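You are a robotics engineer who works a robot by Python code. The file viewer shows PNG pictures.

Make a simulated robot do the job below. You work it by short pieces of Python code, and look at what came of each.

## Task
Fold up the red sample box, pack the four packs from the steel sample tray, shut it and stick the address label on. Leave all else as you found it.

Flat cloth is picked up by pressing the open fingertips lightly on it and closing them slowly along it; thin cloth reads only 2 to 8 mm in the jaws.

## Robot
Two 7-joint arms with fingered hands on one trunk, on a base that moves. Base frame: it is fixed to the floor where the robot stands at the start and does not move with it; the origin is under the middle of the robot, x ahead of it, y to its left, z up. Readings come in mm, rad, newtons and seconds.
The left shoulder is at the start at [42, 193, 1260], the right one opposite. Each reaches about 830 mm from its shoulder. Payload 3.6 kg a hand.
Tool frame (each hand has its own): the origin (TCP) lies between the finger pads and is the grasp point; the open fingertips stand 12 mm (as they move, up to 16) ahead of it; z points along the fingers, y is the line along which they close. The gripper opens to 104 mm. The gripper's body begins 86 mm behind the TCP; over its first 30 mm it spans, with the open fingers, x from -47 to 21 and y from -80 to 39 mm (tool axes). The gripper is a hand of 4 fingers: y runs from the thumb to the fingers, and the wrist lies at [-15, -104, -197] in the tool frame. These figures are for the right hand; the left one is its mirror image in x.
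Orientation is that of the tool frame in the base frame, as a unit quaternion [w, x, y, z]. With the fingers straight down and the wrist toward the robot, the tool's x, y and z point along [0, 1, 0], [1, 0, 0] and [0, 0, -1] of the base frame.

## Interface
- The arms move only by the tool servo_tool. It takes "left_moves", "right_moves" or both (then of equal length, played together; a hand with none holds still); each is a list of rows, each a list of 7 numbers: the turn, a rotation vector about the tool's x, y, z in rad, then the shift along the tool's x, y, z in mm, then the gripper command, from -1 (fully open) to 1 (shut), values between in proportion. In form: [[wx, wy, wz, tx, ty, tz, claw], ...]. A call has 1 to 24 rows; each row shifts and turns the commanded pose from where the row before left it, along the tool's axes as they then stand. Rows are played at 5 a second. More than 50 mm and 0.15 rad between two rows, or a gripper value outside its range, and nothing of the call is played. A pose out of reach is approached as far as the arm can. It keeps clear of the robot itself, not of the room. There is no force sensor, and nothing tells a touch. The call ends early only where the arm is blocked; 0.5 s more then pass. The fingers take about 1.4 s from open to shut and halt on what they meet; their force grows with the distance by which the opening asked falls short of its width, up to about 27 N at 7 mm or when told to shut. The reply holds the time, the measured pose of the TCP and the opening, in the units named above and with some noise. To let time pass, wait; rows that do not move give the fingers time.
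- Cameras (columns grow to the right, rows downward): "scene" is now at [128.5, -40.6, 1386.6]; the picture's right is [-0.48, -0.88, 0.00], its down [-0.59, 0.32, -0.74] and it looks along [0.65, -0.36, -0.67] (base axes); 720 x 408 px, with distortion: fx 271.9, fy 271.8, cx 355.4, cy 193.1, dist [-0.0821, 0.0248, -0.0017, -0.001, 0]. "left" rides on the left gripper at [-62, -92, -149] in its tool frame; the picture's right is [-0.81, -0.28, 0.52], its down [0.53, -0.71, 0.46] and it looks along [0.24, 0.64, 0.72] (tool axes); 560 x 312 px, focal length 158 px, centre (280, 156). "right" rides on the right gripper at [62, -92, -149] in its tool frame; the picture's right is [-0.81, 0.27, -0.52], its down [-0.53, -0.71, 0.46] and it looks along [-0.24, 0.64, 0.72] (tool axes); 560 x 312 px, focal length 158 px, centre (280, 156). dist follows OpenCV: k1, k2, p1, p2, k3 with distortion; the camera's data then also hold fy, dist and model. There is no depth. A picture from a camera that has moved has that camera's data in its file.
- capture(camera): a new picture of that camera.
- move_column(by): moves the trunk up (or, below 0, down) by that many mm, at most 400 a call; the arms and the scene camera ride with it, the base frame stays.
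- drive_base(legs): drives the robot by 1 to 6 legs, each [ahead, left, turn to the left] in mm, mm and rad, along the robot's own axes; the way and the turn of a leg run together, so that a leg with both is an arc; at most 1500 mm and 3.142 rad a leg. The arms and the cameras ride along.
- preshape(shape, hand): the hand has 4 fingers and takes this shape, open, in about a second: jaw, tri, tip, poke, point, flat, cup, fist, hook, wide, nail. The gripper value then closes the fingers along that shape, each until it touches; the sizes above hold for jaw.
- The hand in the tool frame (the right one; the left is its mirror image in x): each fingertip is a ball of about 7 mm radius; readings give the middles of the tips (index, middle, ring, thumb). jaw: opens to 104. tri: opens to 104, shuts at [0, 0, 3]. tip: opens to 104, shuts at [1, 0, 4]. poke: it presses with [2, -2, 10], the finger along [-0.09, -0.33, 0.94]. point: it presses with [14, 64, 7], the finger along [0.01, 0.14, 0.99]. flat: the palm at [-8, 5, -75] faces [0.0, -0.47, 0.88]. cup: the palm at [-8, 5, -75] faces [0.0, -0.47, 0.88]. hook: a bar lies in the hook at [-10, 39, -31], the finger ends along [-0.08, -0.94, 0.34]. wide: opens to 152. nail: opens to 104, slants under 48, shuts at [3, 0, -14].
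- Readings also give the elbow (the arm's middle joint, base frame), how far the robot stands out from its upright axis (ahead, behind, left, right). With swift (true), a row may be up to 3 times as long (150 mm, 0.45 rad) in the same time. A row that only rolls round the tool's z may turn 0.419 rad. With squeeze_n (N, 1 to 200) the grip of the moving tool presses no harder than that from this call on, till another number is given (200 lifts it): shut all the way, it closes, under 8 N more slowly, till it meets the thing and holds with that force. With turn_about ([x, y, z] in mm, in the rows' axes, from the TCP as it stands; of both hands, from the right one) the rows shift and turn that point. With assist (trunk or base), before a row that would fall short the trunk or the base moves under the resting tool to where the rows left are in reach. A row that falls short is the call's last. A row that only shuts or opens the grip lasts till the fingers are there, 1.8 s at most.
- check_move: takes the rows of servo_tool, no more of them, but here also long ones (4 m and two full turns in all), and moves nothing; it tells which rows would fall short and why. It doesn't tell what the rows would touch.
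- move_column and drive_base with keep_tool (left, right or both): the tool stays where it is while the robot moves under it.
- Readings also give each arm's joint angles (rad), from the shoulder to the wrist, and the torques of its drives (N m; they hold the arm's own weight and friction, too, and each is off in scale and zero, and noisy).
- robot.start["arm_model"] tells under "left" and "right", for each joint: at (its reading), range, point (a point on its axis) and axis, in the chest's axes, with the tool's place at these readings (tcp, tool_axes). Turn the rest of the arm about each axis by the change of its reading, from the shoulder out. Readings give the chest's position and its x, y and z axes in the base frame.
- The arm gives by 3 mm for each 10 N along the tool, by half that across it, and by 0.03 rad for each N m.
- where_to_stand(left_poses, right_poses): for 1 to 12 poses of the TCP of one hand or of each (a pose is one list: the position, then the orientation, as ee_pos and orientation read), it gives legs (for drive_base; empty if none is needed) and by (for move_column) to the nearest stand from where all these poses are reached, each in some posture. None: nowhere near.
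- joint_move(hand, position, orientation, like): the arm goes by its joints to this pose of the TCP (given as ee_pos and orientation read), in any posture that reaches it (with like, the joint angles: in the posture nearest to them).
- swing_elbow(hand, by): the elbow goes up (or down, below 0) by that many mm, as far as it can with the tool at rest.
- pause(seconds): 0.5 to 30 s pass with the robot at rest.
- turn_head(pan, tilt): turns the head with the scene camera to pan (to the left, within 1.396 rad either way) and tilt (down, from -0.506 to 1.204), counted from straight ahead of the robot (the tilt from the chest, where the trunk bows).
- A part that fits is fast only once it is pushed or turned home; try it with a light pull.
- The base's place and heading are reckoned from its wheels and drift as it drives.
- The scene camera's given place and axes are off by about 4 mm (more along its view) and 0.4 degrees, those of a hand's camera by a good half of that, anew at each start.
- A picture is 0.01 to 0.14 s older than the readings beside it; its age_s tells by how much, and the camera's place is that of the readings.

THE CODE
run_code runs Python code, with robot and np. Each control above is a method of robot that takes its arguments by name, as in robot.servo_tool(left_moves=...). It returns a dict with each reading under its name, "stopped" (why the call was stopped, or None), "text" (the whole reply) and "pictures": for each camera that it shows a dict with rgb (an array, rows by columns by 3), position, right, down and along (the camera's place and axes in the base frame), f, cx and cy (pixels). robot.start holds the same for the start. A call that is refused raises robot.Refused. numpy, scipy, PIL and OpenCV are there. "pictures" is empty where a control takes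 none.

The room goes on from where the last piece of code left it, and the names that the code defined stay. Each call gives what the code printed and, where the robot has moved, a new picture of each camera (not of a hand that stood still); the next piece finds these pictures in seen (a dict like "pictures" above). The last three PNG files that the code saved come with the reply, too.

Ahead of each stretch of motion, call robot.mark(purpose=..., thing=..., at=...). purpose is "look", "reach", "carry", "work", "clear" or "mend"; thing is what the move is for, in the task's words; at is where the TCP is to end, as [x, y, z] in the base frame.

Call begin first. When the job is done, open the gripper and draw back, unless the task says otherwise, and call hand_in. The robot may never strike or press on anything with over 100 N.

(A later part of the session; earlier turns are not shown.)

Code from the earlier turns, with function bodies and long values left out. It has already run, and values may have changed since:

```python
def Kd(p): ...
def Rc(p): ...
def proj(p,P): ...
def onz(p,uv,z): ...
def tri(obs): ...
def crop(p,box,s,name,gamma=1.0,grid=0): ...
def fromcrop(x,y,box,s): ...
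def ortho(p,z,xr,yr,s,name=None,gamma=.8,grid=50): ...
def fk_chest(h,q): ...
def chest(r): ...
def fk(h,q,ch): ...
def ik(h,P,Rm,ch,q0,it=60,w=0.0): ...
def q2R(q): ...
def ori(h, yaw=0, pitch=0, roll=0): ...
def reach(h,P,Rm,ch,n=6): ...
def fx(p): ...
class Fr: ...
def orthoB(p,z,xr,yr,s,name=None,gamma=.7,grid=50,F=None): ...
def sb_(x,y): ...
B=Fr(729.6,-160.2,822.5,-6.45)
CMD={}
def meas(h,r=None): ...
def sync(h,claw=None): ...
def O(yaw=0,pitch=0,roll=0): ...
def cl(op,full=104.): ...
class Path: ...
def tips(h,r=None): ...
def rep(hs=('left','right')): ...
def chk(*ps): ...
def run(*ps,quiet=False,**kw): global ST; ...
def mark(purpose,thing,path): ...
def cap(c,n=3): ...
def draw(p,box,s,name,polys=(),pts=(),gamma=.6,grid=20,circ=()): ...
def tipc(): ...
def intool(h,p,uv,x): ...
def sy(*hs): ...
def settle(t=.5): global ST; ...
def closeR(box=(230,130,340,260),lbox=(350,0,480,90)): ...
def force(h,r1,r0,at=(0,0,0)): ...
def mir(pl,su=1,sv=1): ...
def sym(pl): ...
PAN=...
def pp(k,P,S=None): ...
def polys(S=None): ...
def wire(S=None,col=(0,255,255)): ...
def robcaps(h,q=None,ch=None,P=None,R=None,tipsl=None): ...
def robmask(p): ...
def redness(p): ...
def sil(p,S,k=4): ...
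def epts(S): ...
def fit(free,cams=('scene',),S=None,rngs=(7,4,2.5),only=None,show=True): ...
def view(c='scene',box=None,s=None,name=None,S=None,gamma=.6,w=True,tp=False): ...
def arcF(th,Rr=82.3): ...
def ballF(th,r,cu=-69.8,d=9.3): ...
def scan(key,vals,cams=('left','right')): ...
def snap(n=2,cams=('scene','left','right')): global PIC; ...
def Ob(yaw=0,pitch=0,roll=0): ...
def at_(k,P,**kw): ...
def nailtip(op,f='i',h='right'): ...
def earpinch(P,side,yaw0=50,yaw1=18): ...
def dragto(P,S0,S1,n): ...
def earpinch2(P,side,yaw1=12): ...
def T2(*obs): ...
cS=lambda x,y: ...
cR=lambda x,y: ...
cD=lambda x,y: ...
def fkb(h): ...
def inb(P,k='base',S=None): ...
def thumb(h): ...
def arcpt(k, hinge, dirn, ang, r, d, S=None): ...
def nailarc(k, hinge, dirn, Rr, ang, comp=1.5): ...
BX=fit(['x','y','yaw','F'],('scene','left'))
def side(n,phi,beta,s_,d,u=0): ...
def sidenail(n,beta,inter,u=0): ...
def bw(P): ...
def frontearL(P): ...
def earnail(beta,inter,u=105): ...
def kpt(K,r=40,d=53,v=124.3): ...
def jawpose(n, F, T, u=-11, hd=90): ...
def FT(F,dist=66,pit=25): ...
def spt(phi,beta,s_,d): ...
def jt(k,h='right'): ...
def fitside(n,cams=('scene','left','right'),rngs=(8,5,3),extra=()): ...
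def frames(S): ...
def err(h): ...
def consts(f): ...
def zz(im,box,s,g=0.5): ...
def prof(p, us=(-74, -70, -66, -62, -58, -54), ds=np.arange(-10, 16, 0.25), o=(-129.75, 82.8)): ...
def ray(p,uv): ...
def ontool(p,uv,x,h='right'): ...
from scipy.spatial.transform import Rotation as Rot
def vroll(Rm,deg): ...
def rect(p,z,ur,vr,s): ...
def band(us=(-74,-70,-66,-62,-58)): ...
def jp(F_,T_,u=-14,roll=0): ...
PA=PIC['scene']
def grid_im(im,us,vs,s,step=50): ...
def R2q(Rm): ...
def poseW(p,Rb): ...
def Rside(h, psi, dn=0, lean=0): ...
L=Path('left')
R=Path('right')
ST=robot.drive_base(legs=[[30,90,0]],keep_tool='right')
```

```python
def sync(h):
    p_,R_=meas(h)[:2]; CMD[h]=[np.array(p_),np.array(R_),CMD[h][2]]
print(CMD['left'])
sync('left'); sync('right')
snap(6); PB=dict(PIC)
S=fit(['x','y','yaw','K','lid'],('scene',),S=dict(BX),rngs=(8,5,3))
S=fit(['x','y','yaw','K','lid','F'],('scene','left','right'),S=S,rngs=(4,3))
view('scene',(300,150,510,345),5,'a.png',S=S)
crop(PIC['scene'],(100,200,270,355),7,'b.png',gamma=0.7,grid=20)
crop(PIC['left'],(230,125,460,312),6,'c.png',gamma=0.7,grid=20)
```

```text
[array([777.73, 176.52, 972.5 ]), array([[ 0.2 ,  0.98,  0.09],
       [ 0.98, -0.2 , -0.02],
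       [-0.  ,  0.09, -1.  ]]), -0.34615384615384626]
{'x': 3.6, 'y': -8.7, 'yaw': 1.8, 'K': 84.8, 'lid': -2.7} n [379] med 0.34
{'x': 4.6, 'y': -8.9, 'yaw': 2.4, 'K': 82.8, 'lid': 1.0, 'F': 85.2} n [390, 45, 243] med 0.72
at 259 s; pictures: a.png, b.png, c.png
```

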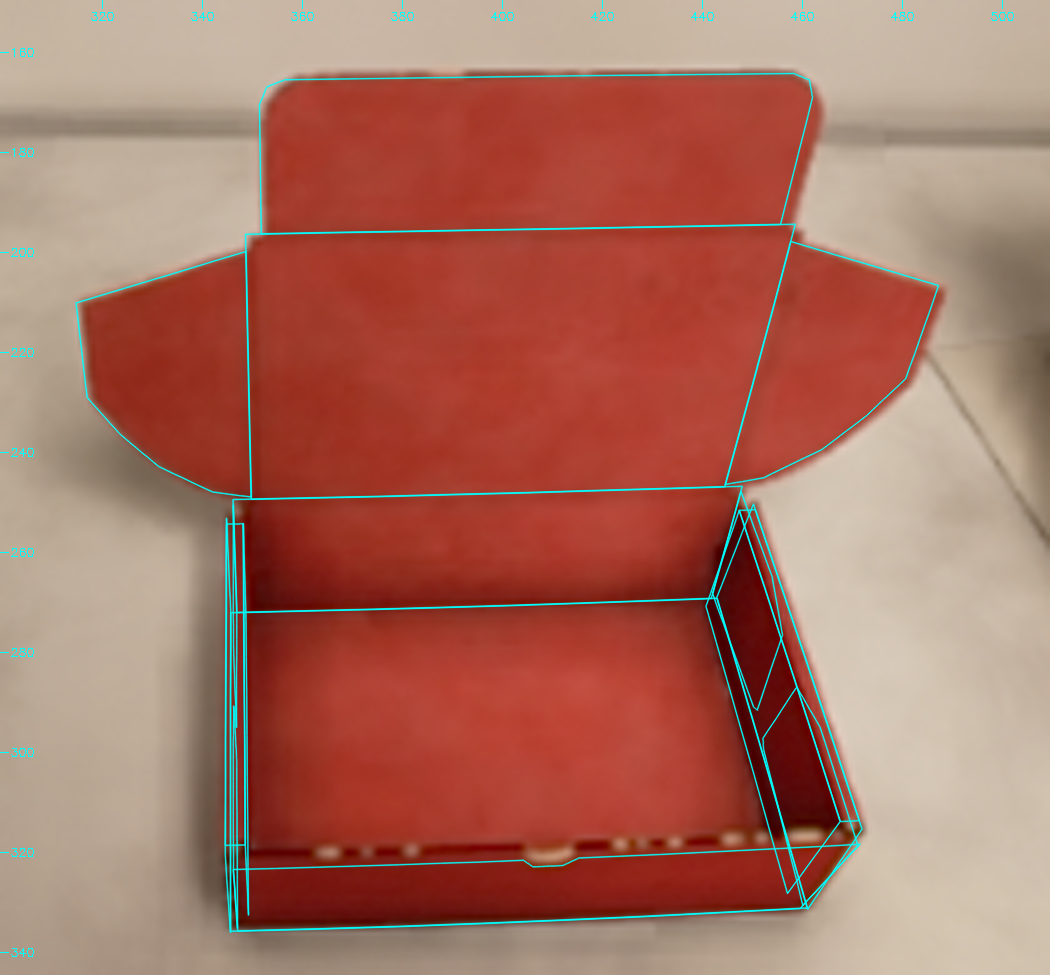

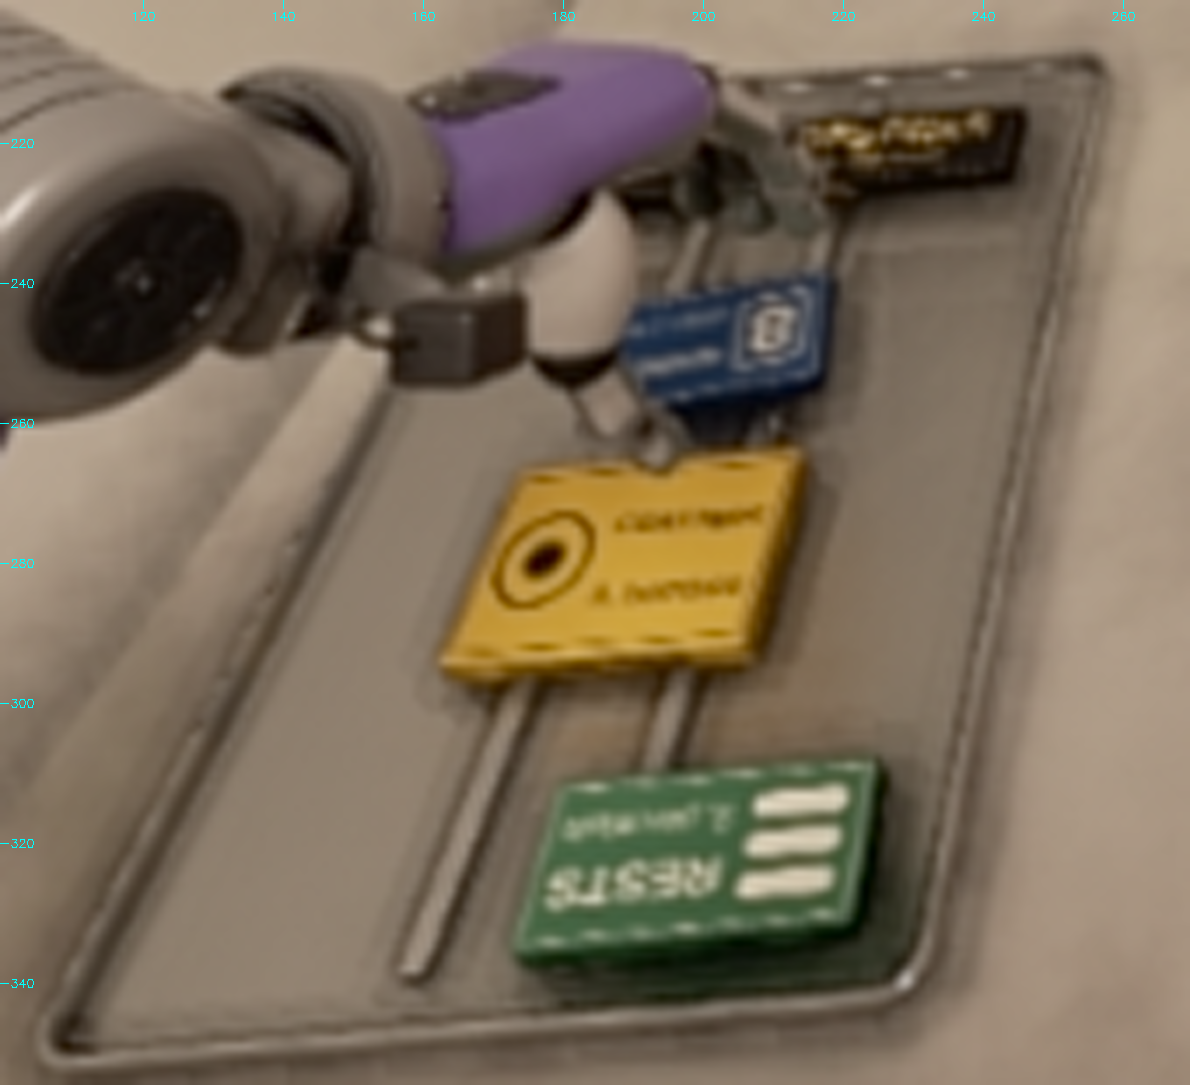

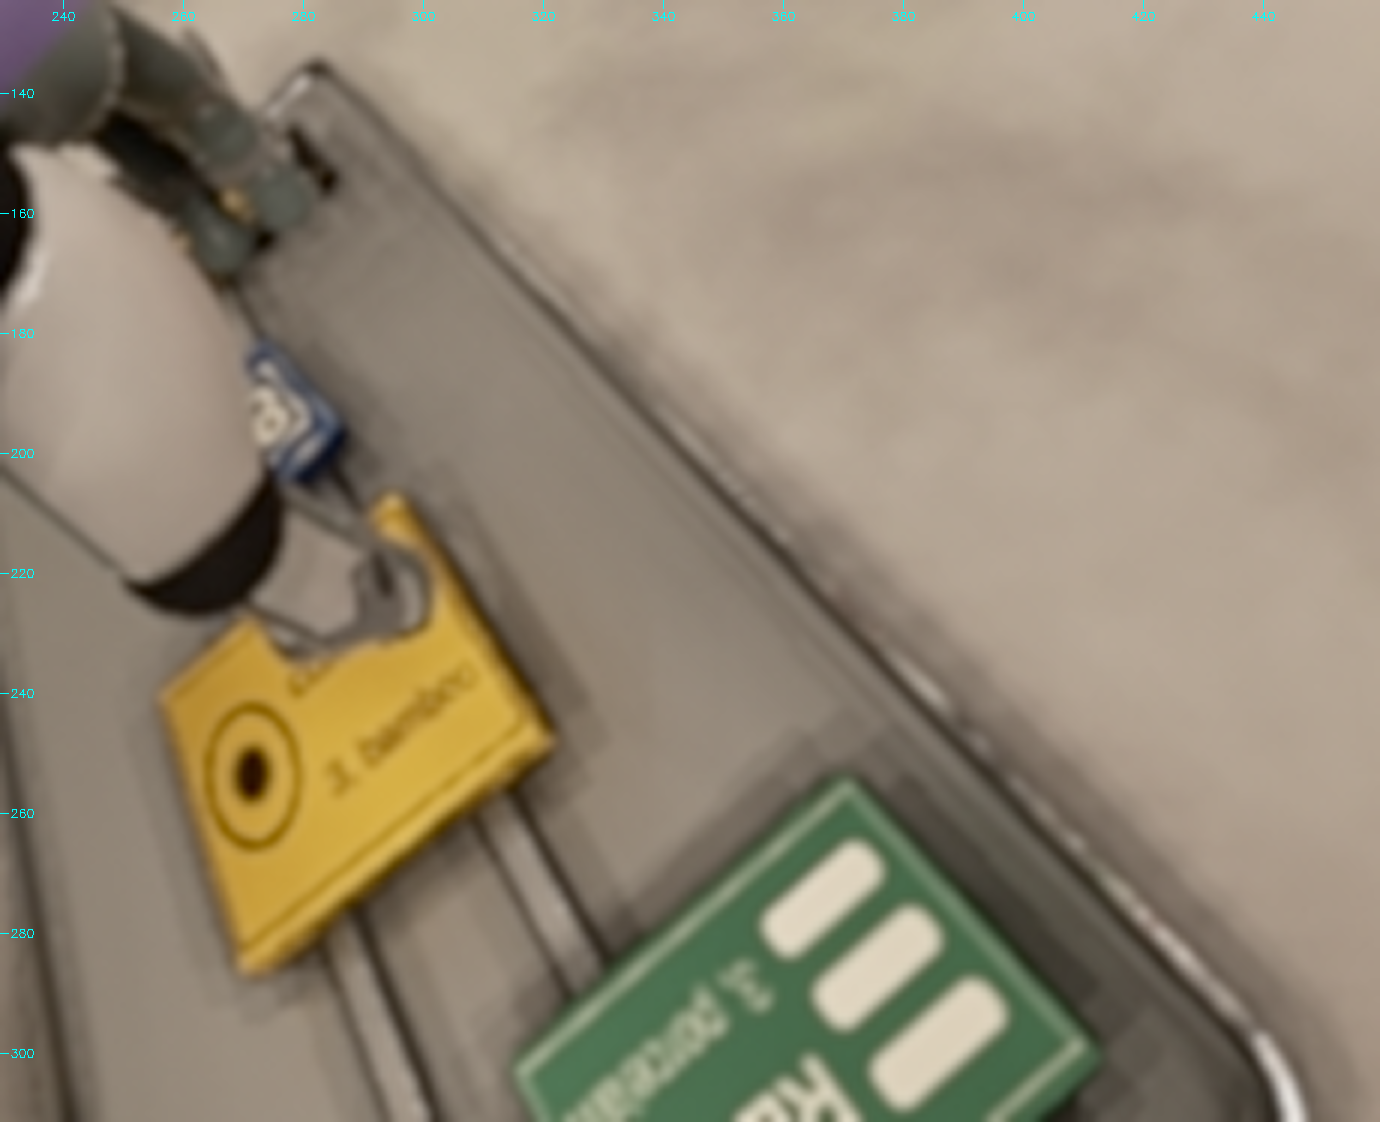

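```python
BX.update(x=3.8,y=-10,yaw=1.9,K=84.8,lid=-2.7,F=89)
ps,pl=PB['scene'],PB['left']
def T2(obs):
    r=tri(obs); return B.b(np.array(r[0])).round(1),[np.round(x,1).tolist() for x in r[1]]
for nm,a,b in [('gFR',(225,308),(370.5,253.5)),('gFL',(179.5,311.5),(314.5,302.5)),('gNR',(221.5,331),(413,300)),
 ('yFR',(213.5,263.5),(294.5,207)),('yNR',(206.5,292.5),(321,247.5)),('yNL',(162.5,293.5),(270.5,285.5)),('yFL',(174.5,266.5),(256,240.5)),('ydot',(177.3,279.2),(271.4,253.4)),
 ('bFR',(217.5,238.5),(272.5,181.5)),('bNR',(216.5,253),(285.5,195)),('kFR',(245,215),(279,145.5)),('trayFR',(256,209),(282.5,135.5)),('trayNR',(229,340),(444,308))]:
    print(nm,*T2([(ps,a),(pl,b)]))
for nm,uv,z in [('gNL',(173,335.5),27),('ribL end',(158.5,338.5),8),('ribL',(173,298),8),('ribR',(196,297),8),('ribR',(218,230),8),('ribL',(200,232),8)]:
    print(nm,B.b(onz(ps,uv,822.5+z)[0]).round(1))
for nm,uv,z in [('kFL',(155.5,212.3),18),('kFR',(221,207.7),18),('kNR',(219,214.5),18),('kNL',(151.3,219.5),18),('bFL',(161,234.5),18),('bFR',(192.8,229),18),('bNR',(190,243),18),('bNL',(156.5,249),18)]:
    print(nm,B.b(onz(PA,uv,822.5+z)[0]).round(1))
```

```text
gFR [-35.5 398.1  16.8] [[-0.5, 0.4], [-0.0, -1.1]]
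gFL [-55.6 491.3  33.3] [[-0.5, 0.1], [0.4, -0.8]]
gNR [-87.6 387.5  16.5] [[-0.6, 0.4], [-0.0, -1.5]]
yFR [ 81.2 471.   20.1] [[-0.4, 0.7], [-0.2, -1.0]]
yNR [ -1.6 455.6  21.5] [[-0.7, 0.5], [0.2, -1.3]]
yNL [-18.6 546.4  42.2] [[-0.0, 0.0], [0.0, -0.0]]
yFL [ 47.7 547.5  53.5] [[-0.8, 0.2], [0.7, -0.9]]
ydot [ 21.1 532.5  39.7] [[-0.6, 0.2], [0.4, -0.7]]
bFR [181.6 505.3   1.7] [[0.0, 0.1], [-0.1, -0.1]]
bNR [125.2 484.8   5.9] [[-0.1, 0.6], [-0.4, -0.7]]
kFR [268.1 446.   12.6] [[0.1, 0.3], [-0.4, -0.2]]
trayFR [305.7 424.2   3.5] [[0.0, 0.1], [-0.1, -0.0]]
trayNR [-102.2  367.2    8.5] [[-0.1, 0.1], [-0.0, -0.4]]
gNL [-105.3  483.2   27. ]
ribL end [-106.6  525.1    8. ]
ribL [-11.6 540.5   8. ]
ribR [ -6.2 484.    8. ]
ribR [209.4 512.6   8. ]
ribL [199.7 565.1   8. ]
kFL [240.4 653.9  18. ]
kFR [267.  443.8  18. ]
kNR [236.5 438.4  18. ]
kNL [208.7 649.4  18. ]
bFL [149.7 583.3  18. ]
bFR [174.3 495.5  18. ]
bNR [121.8 479.2  18. ]
bNL [ 97.1 567.1  18. ]
at 259 s; pictures: none, as the robot has not moved
```

```python
L=Path('left')
L.to((170,505,135),O(5,6),cl(62),n=6,ease=True)
t_=chk(L)
if 'every row' in t_:
    mark('reach','black pack on the steel sample tray',L)
    run(L)
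    robot.mark(purpose='reach',thing='black pack on the steel sample tray',at=[float(x) for x in B.w(np.array([170,505,135.]))])
    ST=robot.move_column(by=-190,keep_tool='both'); print(ST['stopped'],ST['text'][:200]); rep()
    print(ST['robot x, y, heading'],ST['stands out'],ST['chest axes'],ST['trunk travel left (down, up)'],ST['head pan, tilt'])
```

```text
check 6 : every row is in reach
left fingertips at the last pose, as now bent (base frame): [[996.0, 316.0, 958.0], [997.0, 333.0, 958.0], [997.0, 350.0, 962.0], [912.0, 324.0, 950.0]]
t 261.0 stopped None chest [326.6, -24.3, 1314.5]
left tcp [168.77 502.94 131.5 ] err [-1.23 -2.06 -3.5 ] rot [-0.11  0.15  0.15] op 63.1 jaw
   tips [[207.6, 500.4, 131.1], [206.4, 517.8, 131.3], [204.9, 534.2, 135.8], [129.5, 499.9, 124.6]] 
   local [[-6.0, 38.2, 4.3], [11.4, 38.6, 4.1], [27.9, 39.0, -0.4], [0.5, -39.9, 2.9]] 
   q [0.724, 0.717, -0.339, 1.215, 0.717, -0.939, 0.094] tq [15.07, 12.22, 4.67, 6.01, -0.07, 0.9, 0.15] elbow [-245.  485.  304.]
None time: 264.4
left_ee_pos: [952.9, 321.1, 956.4]
left_orientation: [0.038, 0.714, 0.698, 0.037]
left_opening: 63.2
left_shape: jaw
left_fingertips: [[-6.0, 38.2, 4.3], [11.4, 38.6, 4.1], [27.9, 39.0, -0
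t 264.4 stopped None chest [404.0, -31.6, 1124.1]
left tcp [167.82 503.34 133.9 ] err [-2.18 -1.66 -1.1 ] rot [-0.   -0.08  0.15] op 63.2 jaw
   tips [[206.6, 500.8, 133.7], [205.5, 518.2, 133.9], [203.9, 534.6, 138.4], [128.6, 500.3, 126.8]] 
   local [[-6.0, 38.2, 4.3], [11.4, 38.6, 4.1], [27.9, 39.0, -0.4], [0.5, -39.9, 2.9]] 
   q [1.192, 0.979, -0.138, 1.745, 0.894, -1.454, 0.281] tq [12.56, 12.85, 4.21, 3.23, -0.25, 0.95, 0.11] elbow [-199.  543.  165.]
right tcp [   0.98 -273.92  182.7 ] err [-0.36 -1.25  1.2 ] rot [-0.08 -0.06 -0.04] op 67.2 jaw
   tips [[42.6, -279.2, 185.7], [40.0, -289.9, 172.1], [35.7, -302.0, 159.4], [-38.6, -259.3, 181.0]] 
   local [[6.8, 41.3, 4.5], [-10.7, 42.0, 3.4], [-28.4, 41.6, 0.3], [-0.2, -42.2, 2.5]] 
   q [-1.157, 1.056, 1.623, 2.119, 2.403, -0.583, 0.225] tq [0.13, -1.66, 4.9, 0.18, 0.43, 0.66, 0.01] elbow [-438. -388.  312.]
[341.3, -26.6, -0.098] [641.0, 274.0, 521.0, 587.0] [[0.8457, -0.0793, -0.5278], [0.0933, 0.9956, 0.0], [0.5255, -0.0493, 0.8494]] [-345.0, 191.0] [-0.002, 0.719]
at 264 s; pictures: scene, left
```

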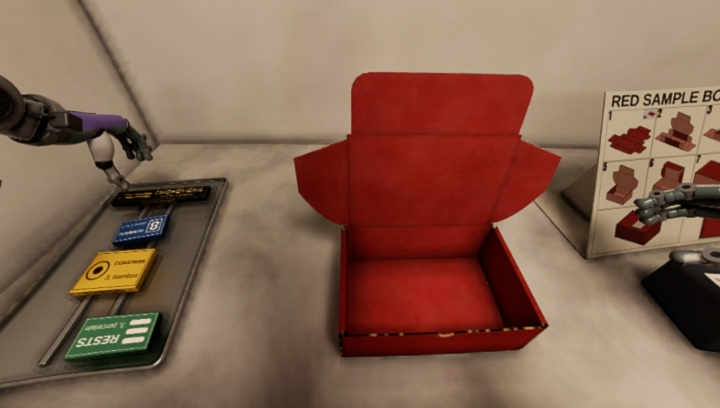

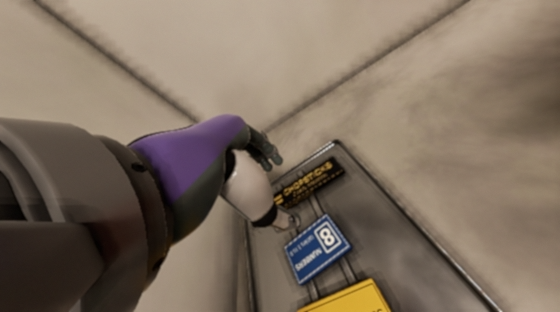

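```python
snap(6); PC=dict(PIC)
crop(PC['scene'],(90,170,240,260),9,'a.png',gamma=0.55,grid=10)
crop(PC['scene'],(30,240,190,380),8,'b.png',gamma=0.7,grid=10)
crop(PC['left'],(255,135,405,312),7,'c.png',gamma=0.55,grid=10)
S=fit(['x','y','yaw','K','lid','F'],('scene',),S=dict(BX),rngs=(8,5,3))
print(B.b(np.array(PC['scene']['position'])), B.b(onz(PC['scene'],(157,146),822.5)[0]), B.b(onz(PC['scene'],(0,318),822.5)[0]))
```

```text
{'x': 3.9, 'y': -9.7, 'yaw': 1.9, 'K': 85.2, 'lid': -3.9, 'F': 88.1} n [317] med 0.37
[-206.6    93.38  414.9 ] [471.5  704.76   0.  ] [-44.  655.6   0. ]
at 264 s; pictures: a.png, b.png, c.png
```

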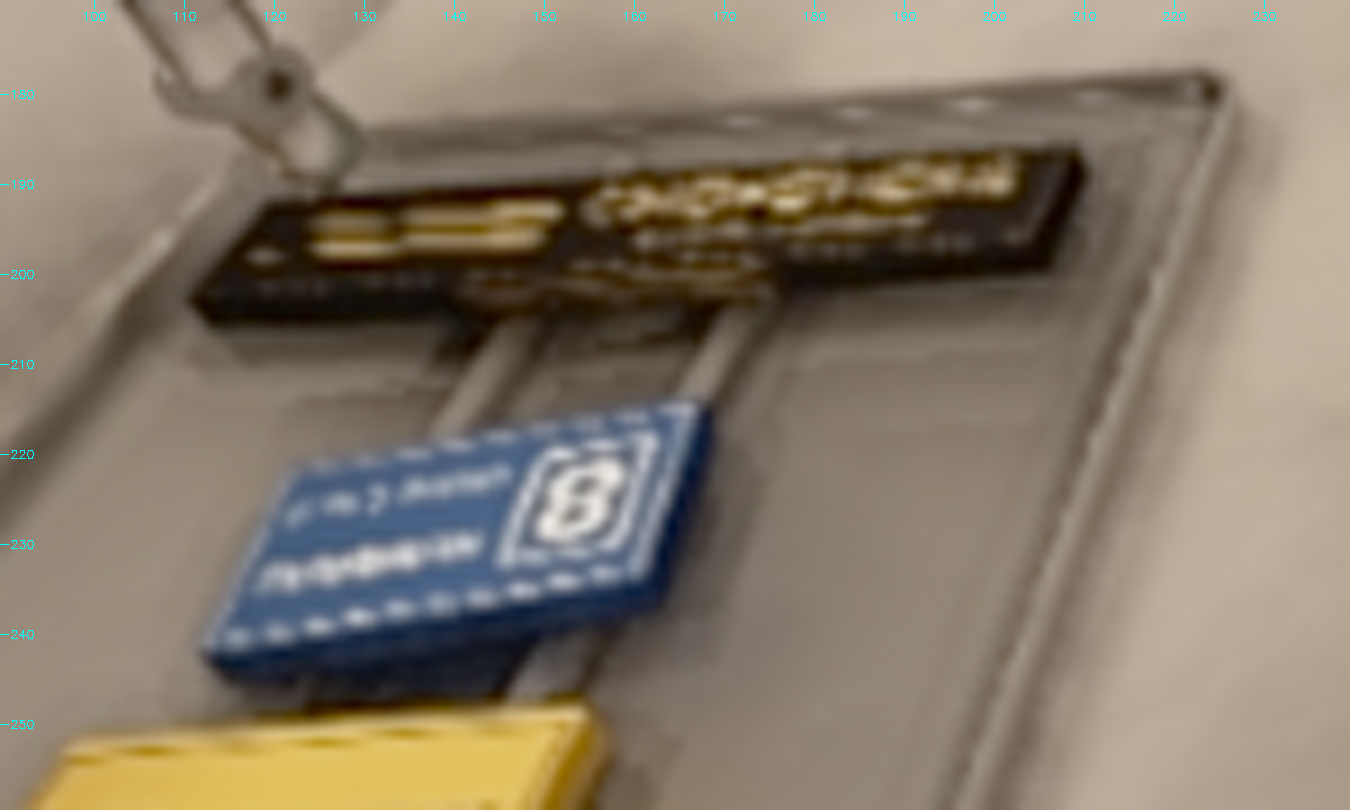

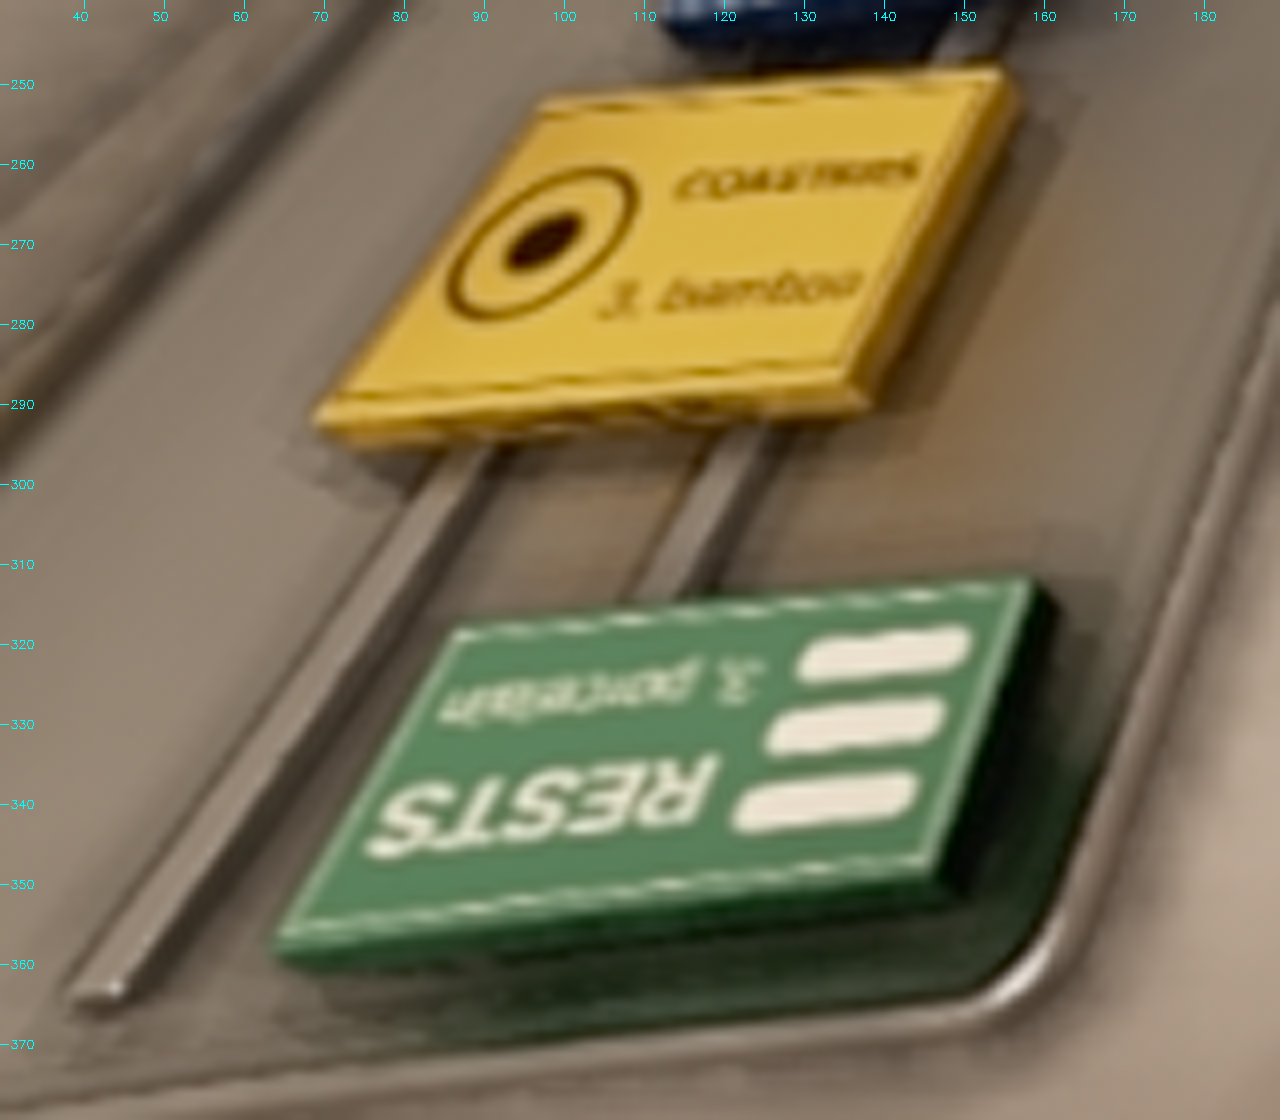

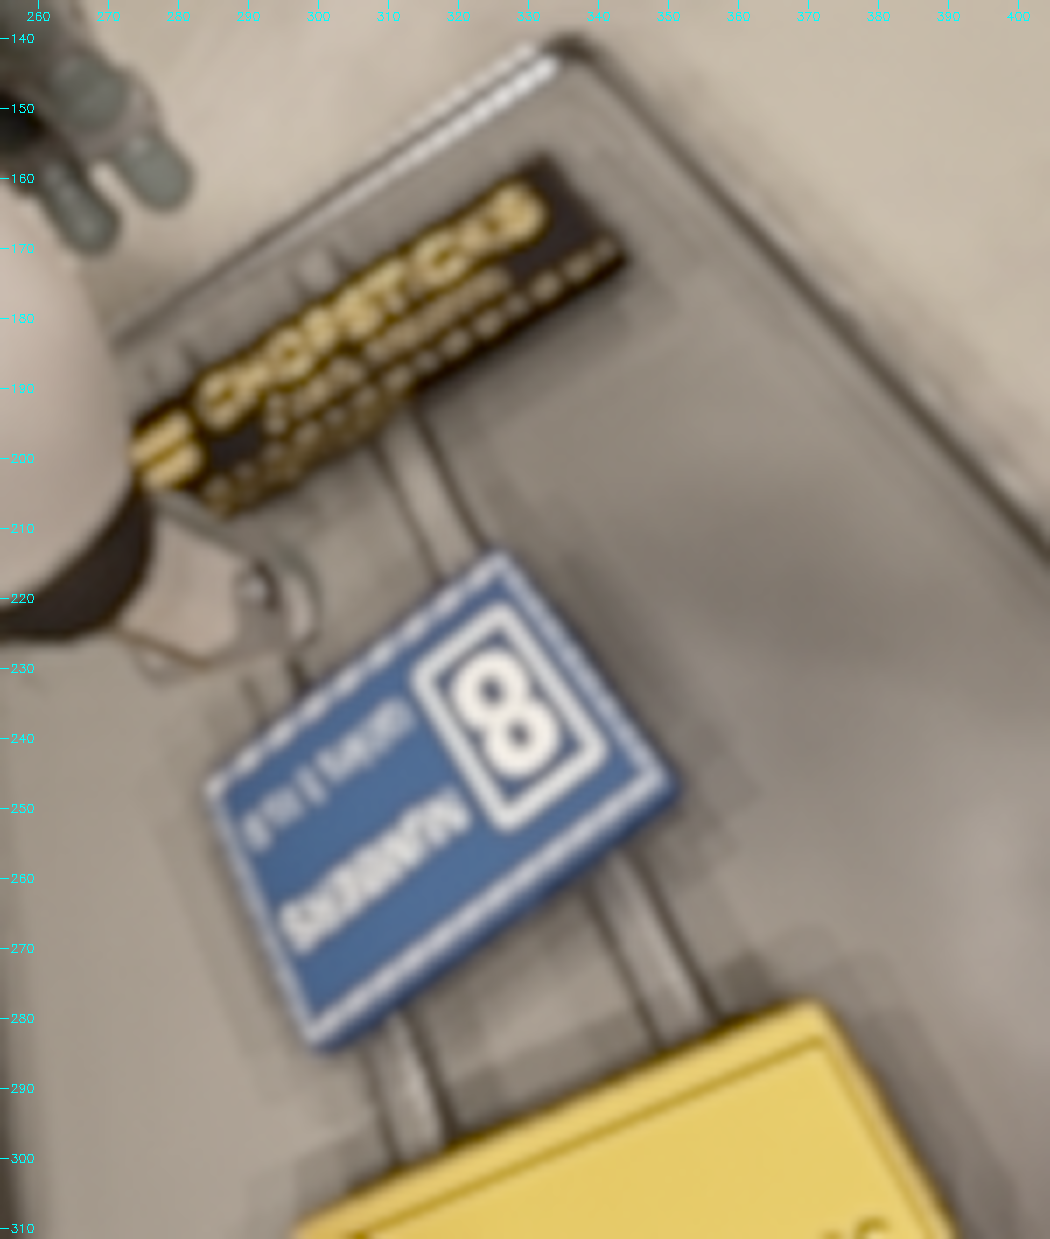

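```python
s1,s2,s3,l2,l3=PA,PB['scene'],PC['scene'],PB['left'],PC['left']
obs={'kFR':[(s3,(209,186)),(l3,(332,156.5)),(s1,(221,207.7)),(s2,(245,215))],
'kNR':[(s3,(205.5,196.5)),(l3,(343,169.5)),(s1,(219,214.5))],
'kFL':[(s3,(119,192)),(s1,(155.5,212.3))],'kNL':[(s3,(111,202)),(s1,(151.3,219.5))],
'bFR':[(s3,(167,213.8)),(l3,(326,212.5)),(s1,(192.8,229))],'bNR':[(s3,(161,234.3)),(l3,(351,246)),(s1,(190,243))],
'bNL':[(s3,(111.8,242)),(l3,(299,283.5)),(s1,(156.5,249))],'bFL':[(s3,(122,221.5)),(l3,(283.5,247)),(s1,(161,234.5))],
'yFR':[(s3,(154.5,247.7)),(l3,(371.5,277)),(s2,(213.5,263.5)),(l2,(294.5,207))],'yNR':[(s3,(135,286.5)),(s2,(206.5,292.5)),(l2,(321,247.5))],
'yNL':[(s3,(68,291.5)),(s2,(162.5,293.5)),(l2,(270.5,285.5))],'yFL':[(s3,(97,251.8)),(s2,(174.5,266.5)),(l2,(256,240.5))],
'gFR':[(s3,(158.5,311.5)),(s2,(225,308)),(l2,(370.5,253.5))],'gNR':[(s3,(146,348.5)),(s2,(221.5,331)),(l2,(413,300))],
'gNL':[(s3,(63,358)),(s2,(173,335.5))],'gFL':[(s3,(86,318)),(s2,(179.5,311.5)),(l2,(314.5,302.5))],
'ribend':[(s3,(41.5,364)),(s2,(158.5,338.5))]}
PK={}
for k,o in obs.items():
    X,res=T2(o); PK[k]=X; print(k,X,res)
def thick(p,top,uvb):
    zs=np.arange(0,30,0.25); uv=proj(p,np.array([B.w(top-np.array([0,0,z])) for z in zs])); u0=proj(p,B.w(top))
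    return zs[np.argmin(np.linalg.norm(uv-u0-np.array(uvb),axis=1))]
print('thick k',thick(s3,PK['kNR'],(1,2.7)),thick(s3,PK['kNL'],(3,3.3)),'b',thick(s3,PK['bNR'],(2,3.2)),'y',thick(s3,PK['yNR'],(3.5,4)),'g',thick(s3,PK['gFR'],(3.5,4.5)))
for uv in [(100,200),(60,240),(20,280)]: print(B.b(onz(s3,uv,822.5)[0]).round(0))
crop(PC['scene'],(0,120,200,330),5,'a.png',gamma=0.7,grid=20)
```

```text
kFR [263.1 442.4  19.1] [[-0.4, 0.2], [-0.4, -1.3], [-0.2, 0.6], [0.2, 0.0]]
kNR [228.4 435.6  19.4] [[-0.5, -0.5], [-0.4, -2.3], [-0.3, 1.5]]
kFL [243.1 657.3  14.9] [[0.1, -0.1], [-0.0, 0.1]]
kNL [209.3 651.8  15.6] [[0.4, -0.5], [-0.2, 0.4]]
bFR [165.2 488.6  26.1] [[-0.4, -0.1], [0.2, -1.2], [-0.2, 0.5]]
bNR [113.9 473.3  24.3] [[-0.4, -0.8], [0.2, -1.2], [-0.2, 0.9]]
bNL [ 89.2 557.3  26.6] [[-0.5, -0.6], [-0.0, -0.3], [0.2, 0.5]]
bFL [137.9 569.9  30. ] [[-1.2, -0.4], [0.4, -1.2], [0.2, 0.6]]
yFR [ 78.9 467.6  24.4] [[-1.1, 0.4], [-1.3, -0.0], [-0.0, 0.5], [0.5, -1.6]]
yNR [ -1.2 454.4  24.1] [[-0.9, 1.7], [-0.5, -0.2], [0.0, -2.2]]
yNL [-15.  553.3  31.7] [[-1.1, -0.2], [0.2, 0.7], [-0.1, -1.2]]
yFL [ 62.2 565.7  29. ] [[-0.9, 0.5], [-0.4, 0.6], [0.1, -1.7]]
gFR [-35.  398.   16.9] [[-0.5, 0.7], [-0.3, 0.2], [-0.2, -1.6]]
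gNR [-87.2 387.4  16.2] [[-0.5, 0.5], [-0.4, 0.3], [-0.3, -2.0]]
gNL [-105.   483.5   26.6] [[-0.0, 0.1], [0.0, -0.1]]
gFL [-54.6 492.7  29.9] [[-1.1, 0.3], [-0.2, 0.3], [0.2, -1.7]]
ribend [-106.8  525.     7.9] [[0.1, -0.2], [-0.0, 0.1]]
thick k 7.75 10.75 b 9.0 y 11.5 g 13.0
[230. 706.   0.]
[109. 700.   0.]
[ 20. 692.   0.]
at 264 s; pictures: a.png
```

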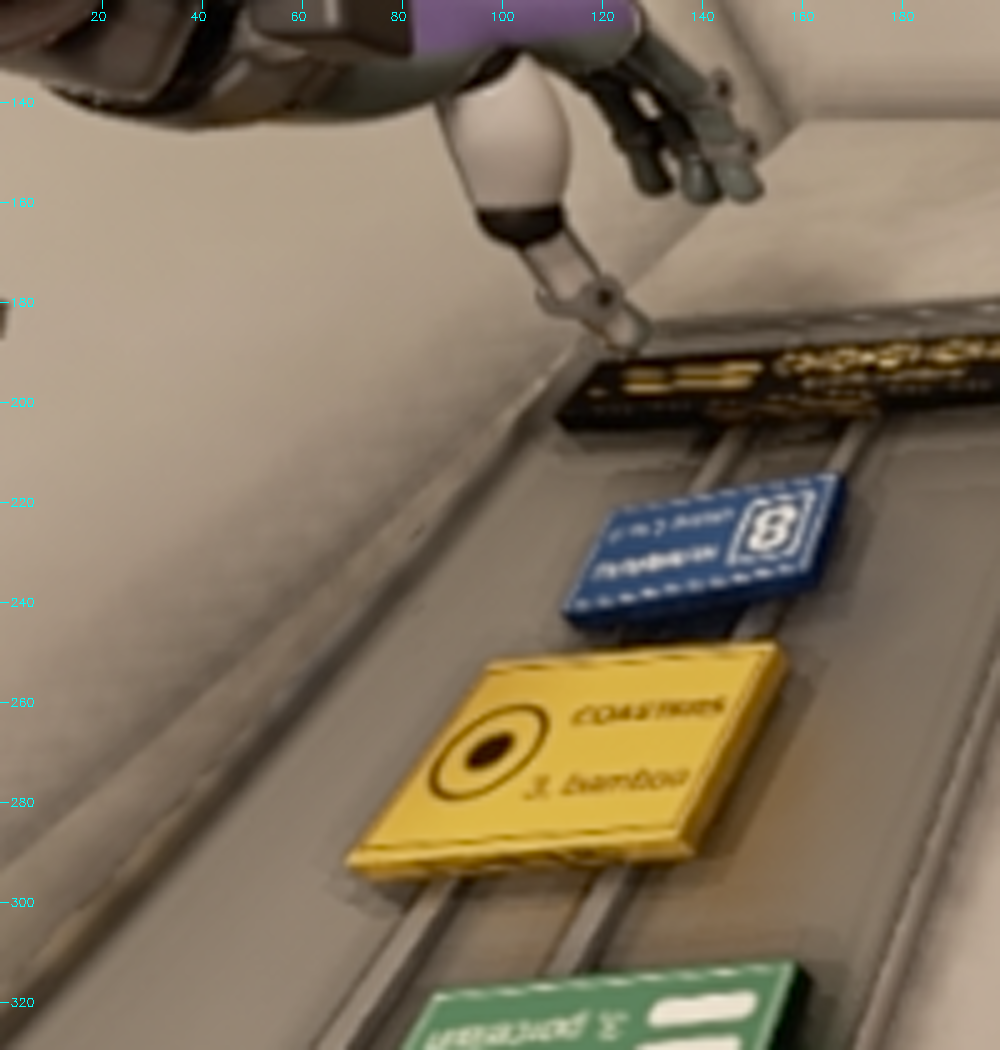

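```python
p=PC['scene']
crop(p,(20,90,170,200),9,'a.png',gamma=0.6,grid=10)
for nm,uv,x in [('ball rear top',(87,140),-8),('ball rear',(90,152),-8),('ring rear',(95,163),-5),('ring centre',(103.5,164),-4),('ball centre',(101,148),-6),('IP',(120.5,179),-2),('IP rear',(108,180),-2),('tip',(125.5,186),0),('heel',(60,144),-15),('heel2',(30,144),-15),('iPIP',(144,137),-8),('iDIP',(149,149),-7),('itip',(148.5,156),-6),('iMCP',(125,124),-12)]:
    print(nm,ontool(p,uv,x,'left').round(0))
print(ST['left_fingertips'])
for k,uv in [('kFR',(332,156.5)),('kNR',(343,169.5)),('kF mid',(274,195.5)),('kN mid',(283,205)),('bFR',(326,212.5)),('bNR',(351,246)),('bNL',(299,283.5)),('bFL',(283.5,247)),('yFR',(371.5,277))]:
    print(k,B.b(onz(PC['left'],uv,822.5+(19.5 if k[0]=='k' else 22))[0]).round(1))
for k in obs:
    z={'k':19.5,'b':22,'y':22.5,'g':PK[k][2],'r':9}[k[0]]
    print(k,[B.b(onz(p_,uv,822.5+z)[0])[:2].round(1).tolist() for p_,uv in obs[k]])
```

```text
ball rear top [ -8. -40. -97.]
ball rear [ -8. -50. -82.]
ring rear [ -5. -53. -64.]
ring centre [ -4. -42. -53.]
ball centre [ -6. -28. -73.]
IP [ -2. -34. -12.]
IP rear [ -2. -54. -29.]
tip [  0. -34.   5.]
heel [ -15.  -81. -120.]
heel2 [ -15. -108. -140.]
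iPIP [ -8.  62. -29.]
iDIP [-7. 56. -5.]
itip [-6. 46.  4.]
iMCP [-12.  36. -75.]
[[-6.0, 38.2, 4.3], [11.4, 38.6, 4.1], [27.9, 39.0, -0.4], [0.5, -39.9, 2.9]]
kFR [259.6 442.9  19.5]
kNR [223.8 436.9  19.5]
kF mid [237.1 581.4  19.5]
kN mid [208.9 564.5  19.5]
bFR [165.2 490.4  22. ]
bNR [113.2 474.5  22. ]
bNL [ 89.4 559.7  22. ]
bFL [138.8 575.5  22. ]
yFR [ 78.8 466.5  22. ]
kFR [[263.2, 441.3], [259.6, 442.9], [265.4, 442.7], [262.9, 442.9]]
kNR [[226.8, 433.7], [223.8, 436.9], [235.0, 437.3]]
kFL [[237.6, 650.7], [238.9, 652.3]]
kNL [[203.6, 646.0], [207.3, 647.8]]
bFR [[168.8, 491.6], [165.2, 490.4], [170.8, 492.2]]
bNR [[113.8, 473.7], [113.2, 474.5], [118.7, 476.1]]
bNL [[91.5, 561.0], [89.4, 559.7], [94.2, 563.3]]
bFL [[144.1, 576.5], [138.8, 575.5], [146.5, 579.4]]
yFR [[81.4, 467.9], [78.8, 466.5], [81.7, 469.4], [77.8, 470.5]]
yNR [[2.7, 456.2], [-0.7, 453.9], [-3.3, 456.4]]
yNL [[-10.6, 562.2], [-8.6, 562.0], [-14.4, 559.6]]
yFL [[67.8, 572.8], [68.1, 570.8], [62.6, 571.4]]
gFR [[-33.9, 397.7], [-34.5, 397.3], [-36.6, 398.9]]
gNR [[-86.6, 387.0], [-86.6, 386.7], [-88.6, 388.4]]
gNL [[-104.9, 483.6], [-105.1, 483.5]]
gFL [[-54.1, 491.4], [-53.8, 492.7], [-55.9, 493.8]]
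ribend [[-107.4, 523.7], [-106.9, 524.4]]
at 264 s; pictures: a.png
```

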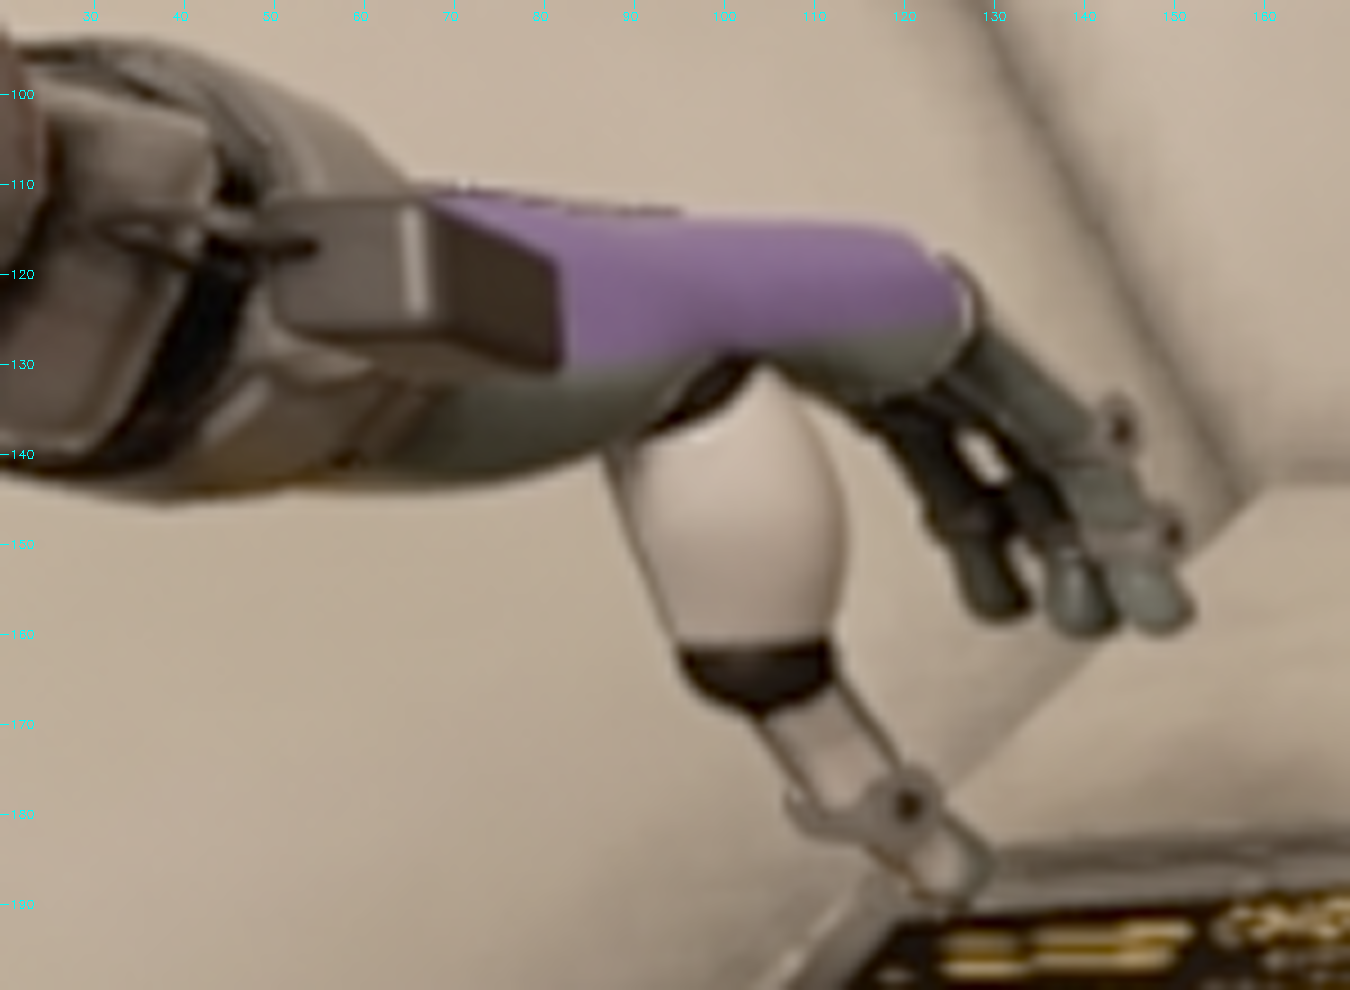

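```python
BX.update(x=3.9,y=-10.5,yaw=1.9,K=85,lid=-3.3,F=88.5)
L=Path('left'); L.to((128,525,52),O(17,0,-3),cl(67),n=5,ease=True)
print(chk(L)[:40])
mark('reach','blue pack on the steel sample tray',L)
run(L,squeeze_n=12); snap(3)
view('left',(200,110,420,312),5,'a.png',w=False,tp=True)
view('scene',(60,150,220,290),7,'b.png',w=False,tp=True)
```

```text
check 5 : every row is in reach
left fingertips at the last pose, as now bent (base frame): [[953.0, 347.0, 868.0], [951.0, 364.0, 867.0], [947.0, 381.0, 870.0], [876.0, 339.0, 869.0]]
every row is in reach
left fingertips at
t 265.8 stopped None chest [403.9, -31.6, 1124.1]
left tcp [127.63 524.15  48.7 ] err [-0.37 -0.85 -3.3 ] rot [-0.3  -0.19  0.  ] op 66.7 jaw
   tips [[167.3, 530.0, 45.5], [162.7, 547.3, 44.2], [157.8, 562.6, 47.0], [88.5, 510.9, 46.1]] 
   local [[-5.8, 39.6, 3.6], [12.1, 40.3, 3.9], [28.0, 40.1, 0.1], [-1.1, -41.3, 2.6]] 
   q [0.871, 1.0, -0.017, 1.806, 0.822, -1.393, 0.492] tq [10.49, 17.03, 4.64, 4.24, -0.26, 0.64, 0.17] elbow [-249.  551.  138.]
at 266 s; pictures: scene, left, a.png, b.png
```

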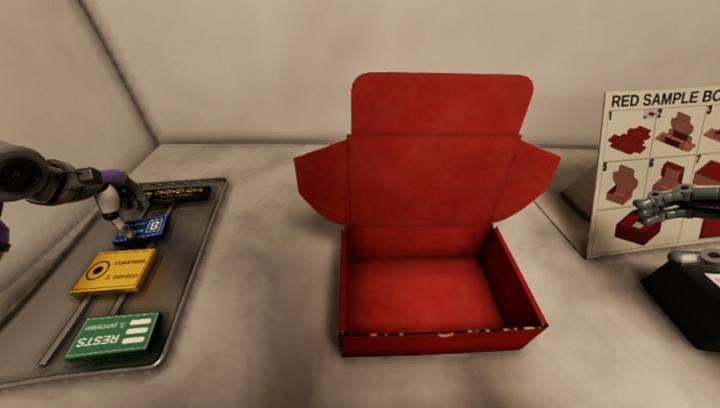

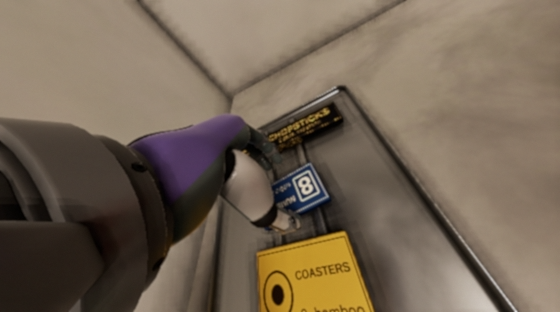

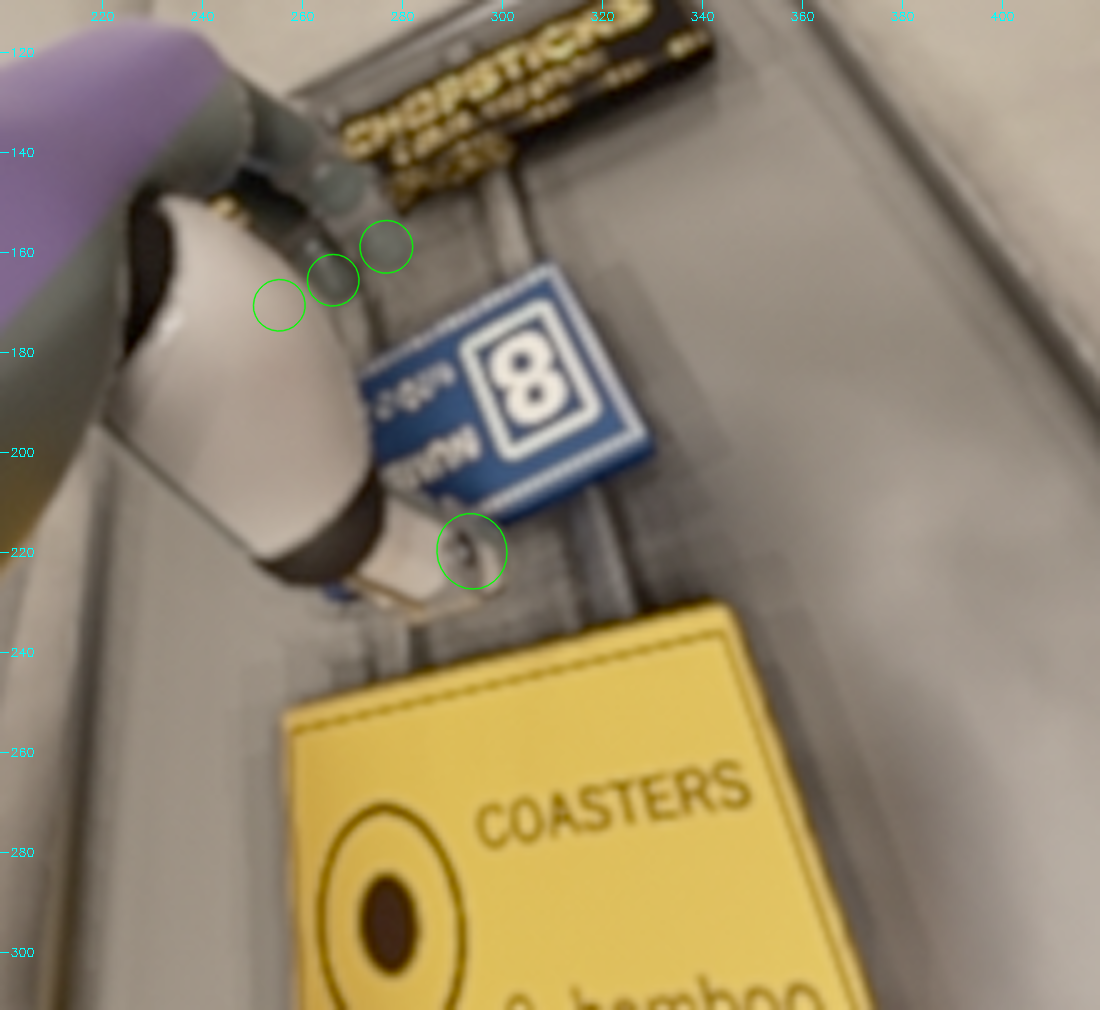

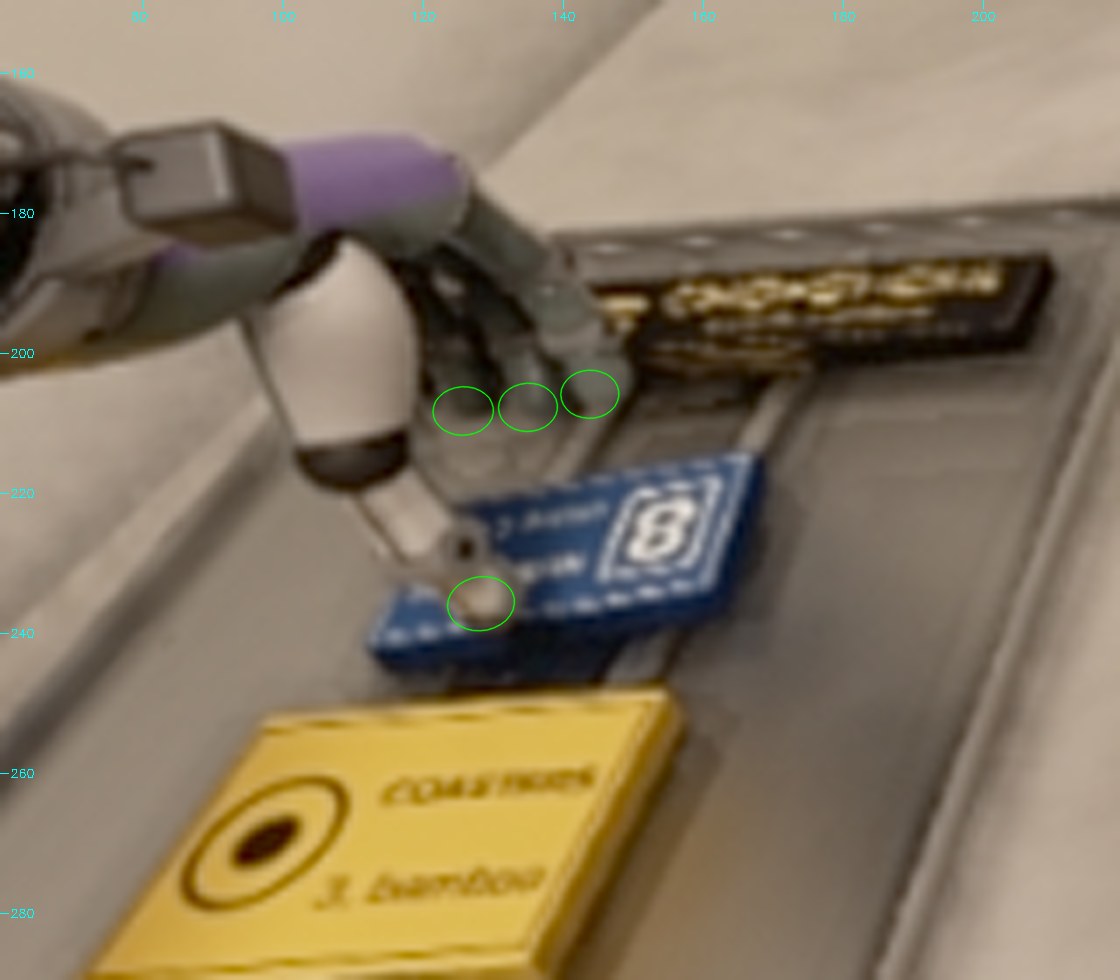

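```python
l4=PIC['left']
for k,uv in [('bFR',(309.5,162)),('bNR',(330,197)),('yFR',(344,229.5)),('yFL',(256,252)),('kNR',(341.5,117))]:
    print(k,T2([(l4,uv)]+[o for o in obs[k] if o[0] is s3]),T2([(l4,uv)]+[o for o in obs[k] if o[0] is l3 or o[0] is l2]) if len([o for o in obs[k] if o[0] is l3 or o[0] is l2]) else '',B.b(onz(l4,uv,822.5+22)[0]).round(1))
```

```text
bFR (array([167. , 492.7,  20.9]), [[0.2, -1.8], [-0.7, 1.0]]) (array([167.3, 493.2,  16.2]), [[1.0, -0.3], [-0.8, 0.4]]) [163.7 493.   22. ]
bNR (array([114.1, 475.5,  20.4]), [[0.3, -0.9], [-0.4, 0.4]]) (array([113.9, 475.8,  18.2]), [[0.6, -0.1], [-0.4, 0.1]]) [112.6 475.7  22. ]
yFR (array([ 79.7, 467.8,  23.3]), [[0.5, -1.3], [-0.7, 0.5]]) (array([ 78.3, 468.5,  22.8]), [[0.3, 0.4], [-1.6, 0.9], [0.7, -0.8]]) [ 78.8 468.7  22. ]
yFL (array([ 63.8, 566.9,  28. ]), [[0.5, -0.4], [-0.4, 0.0]]) (array([ 63.9, 573.3,  19.8]), [[-0.0, -0.0], [0.0, -0.0]]) [ 63.8 571.7  22. ]
kNR (array([230.8, 437.8,  14. ]), [[-0.2, -1.0], [-0.1, 0.6]]) (array([224.8, 437.5,  18.1]), [[0.5, -0.1], [-0.4, 0.1]]) [221.4 438.3  22. ]
at 266 s; pictures: none, as the robot has not moved
```

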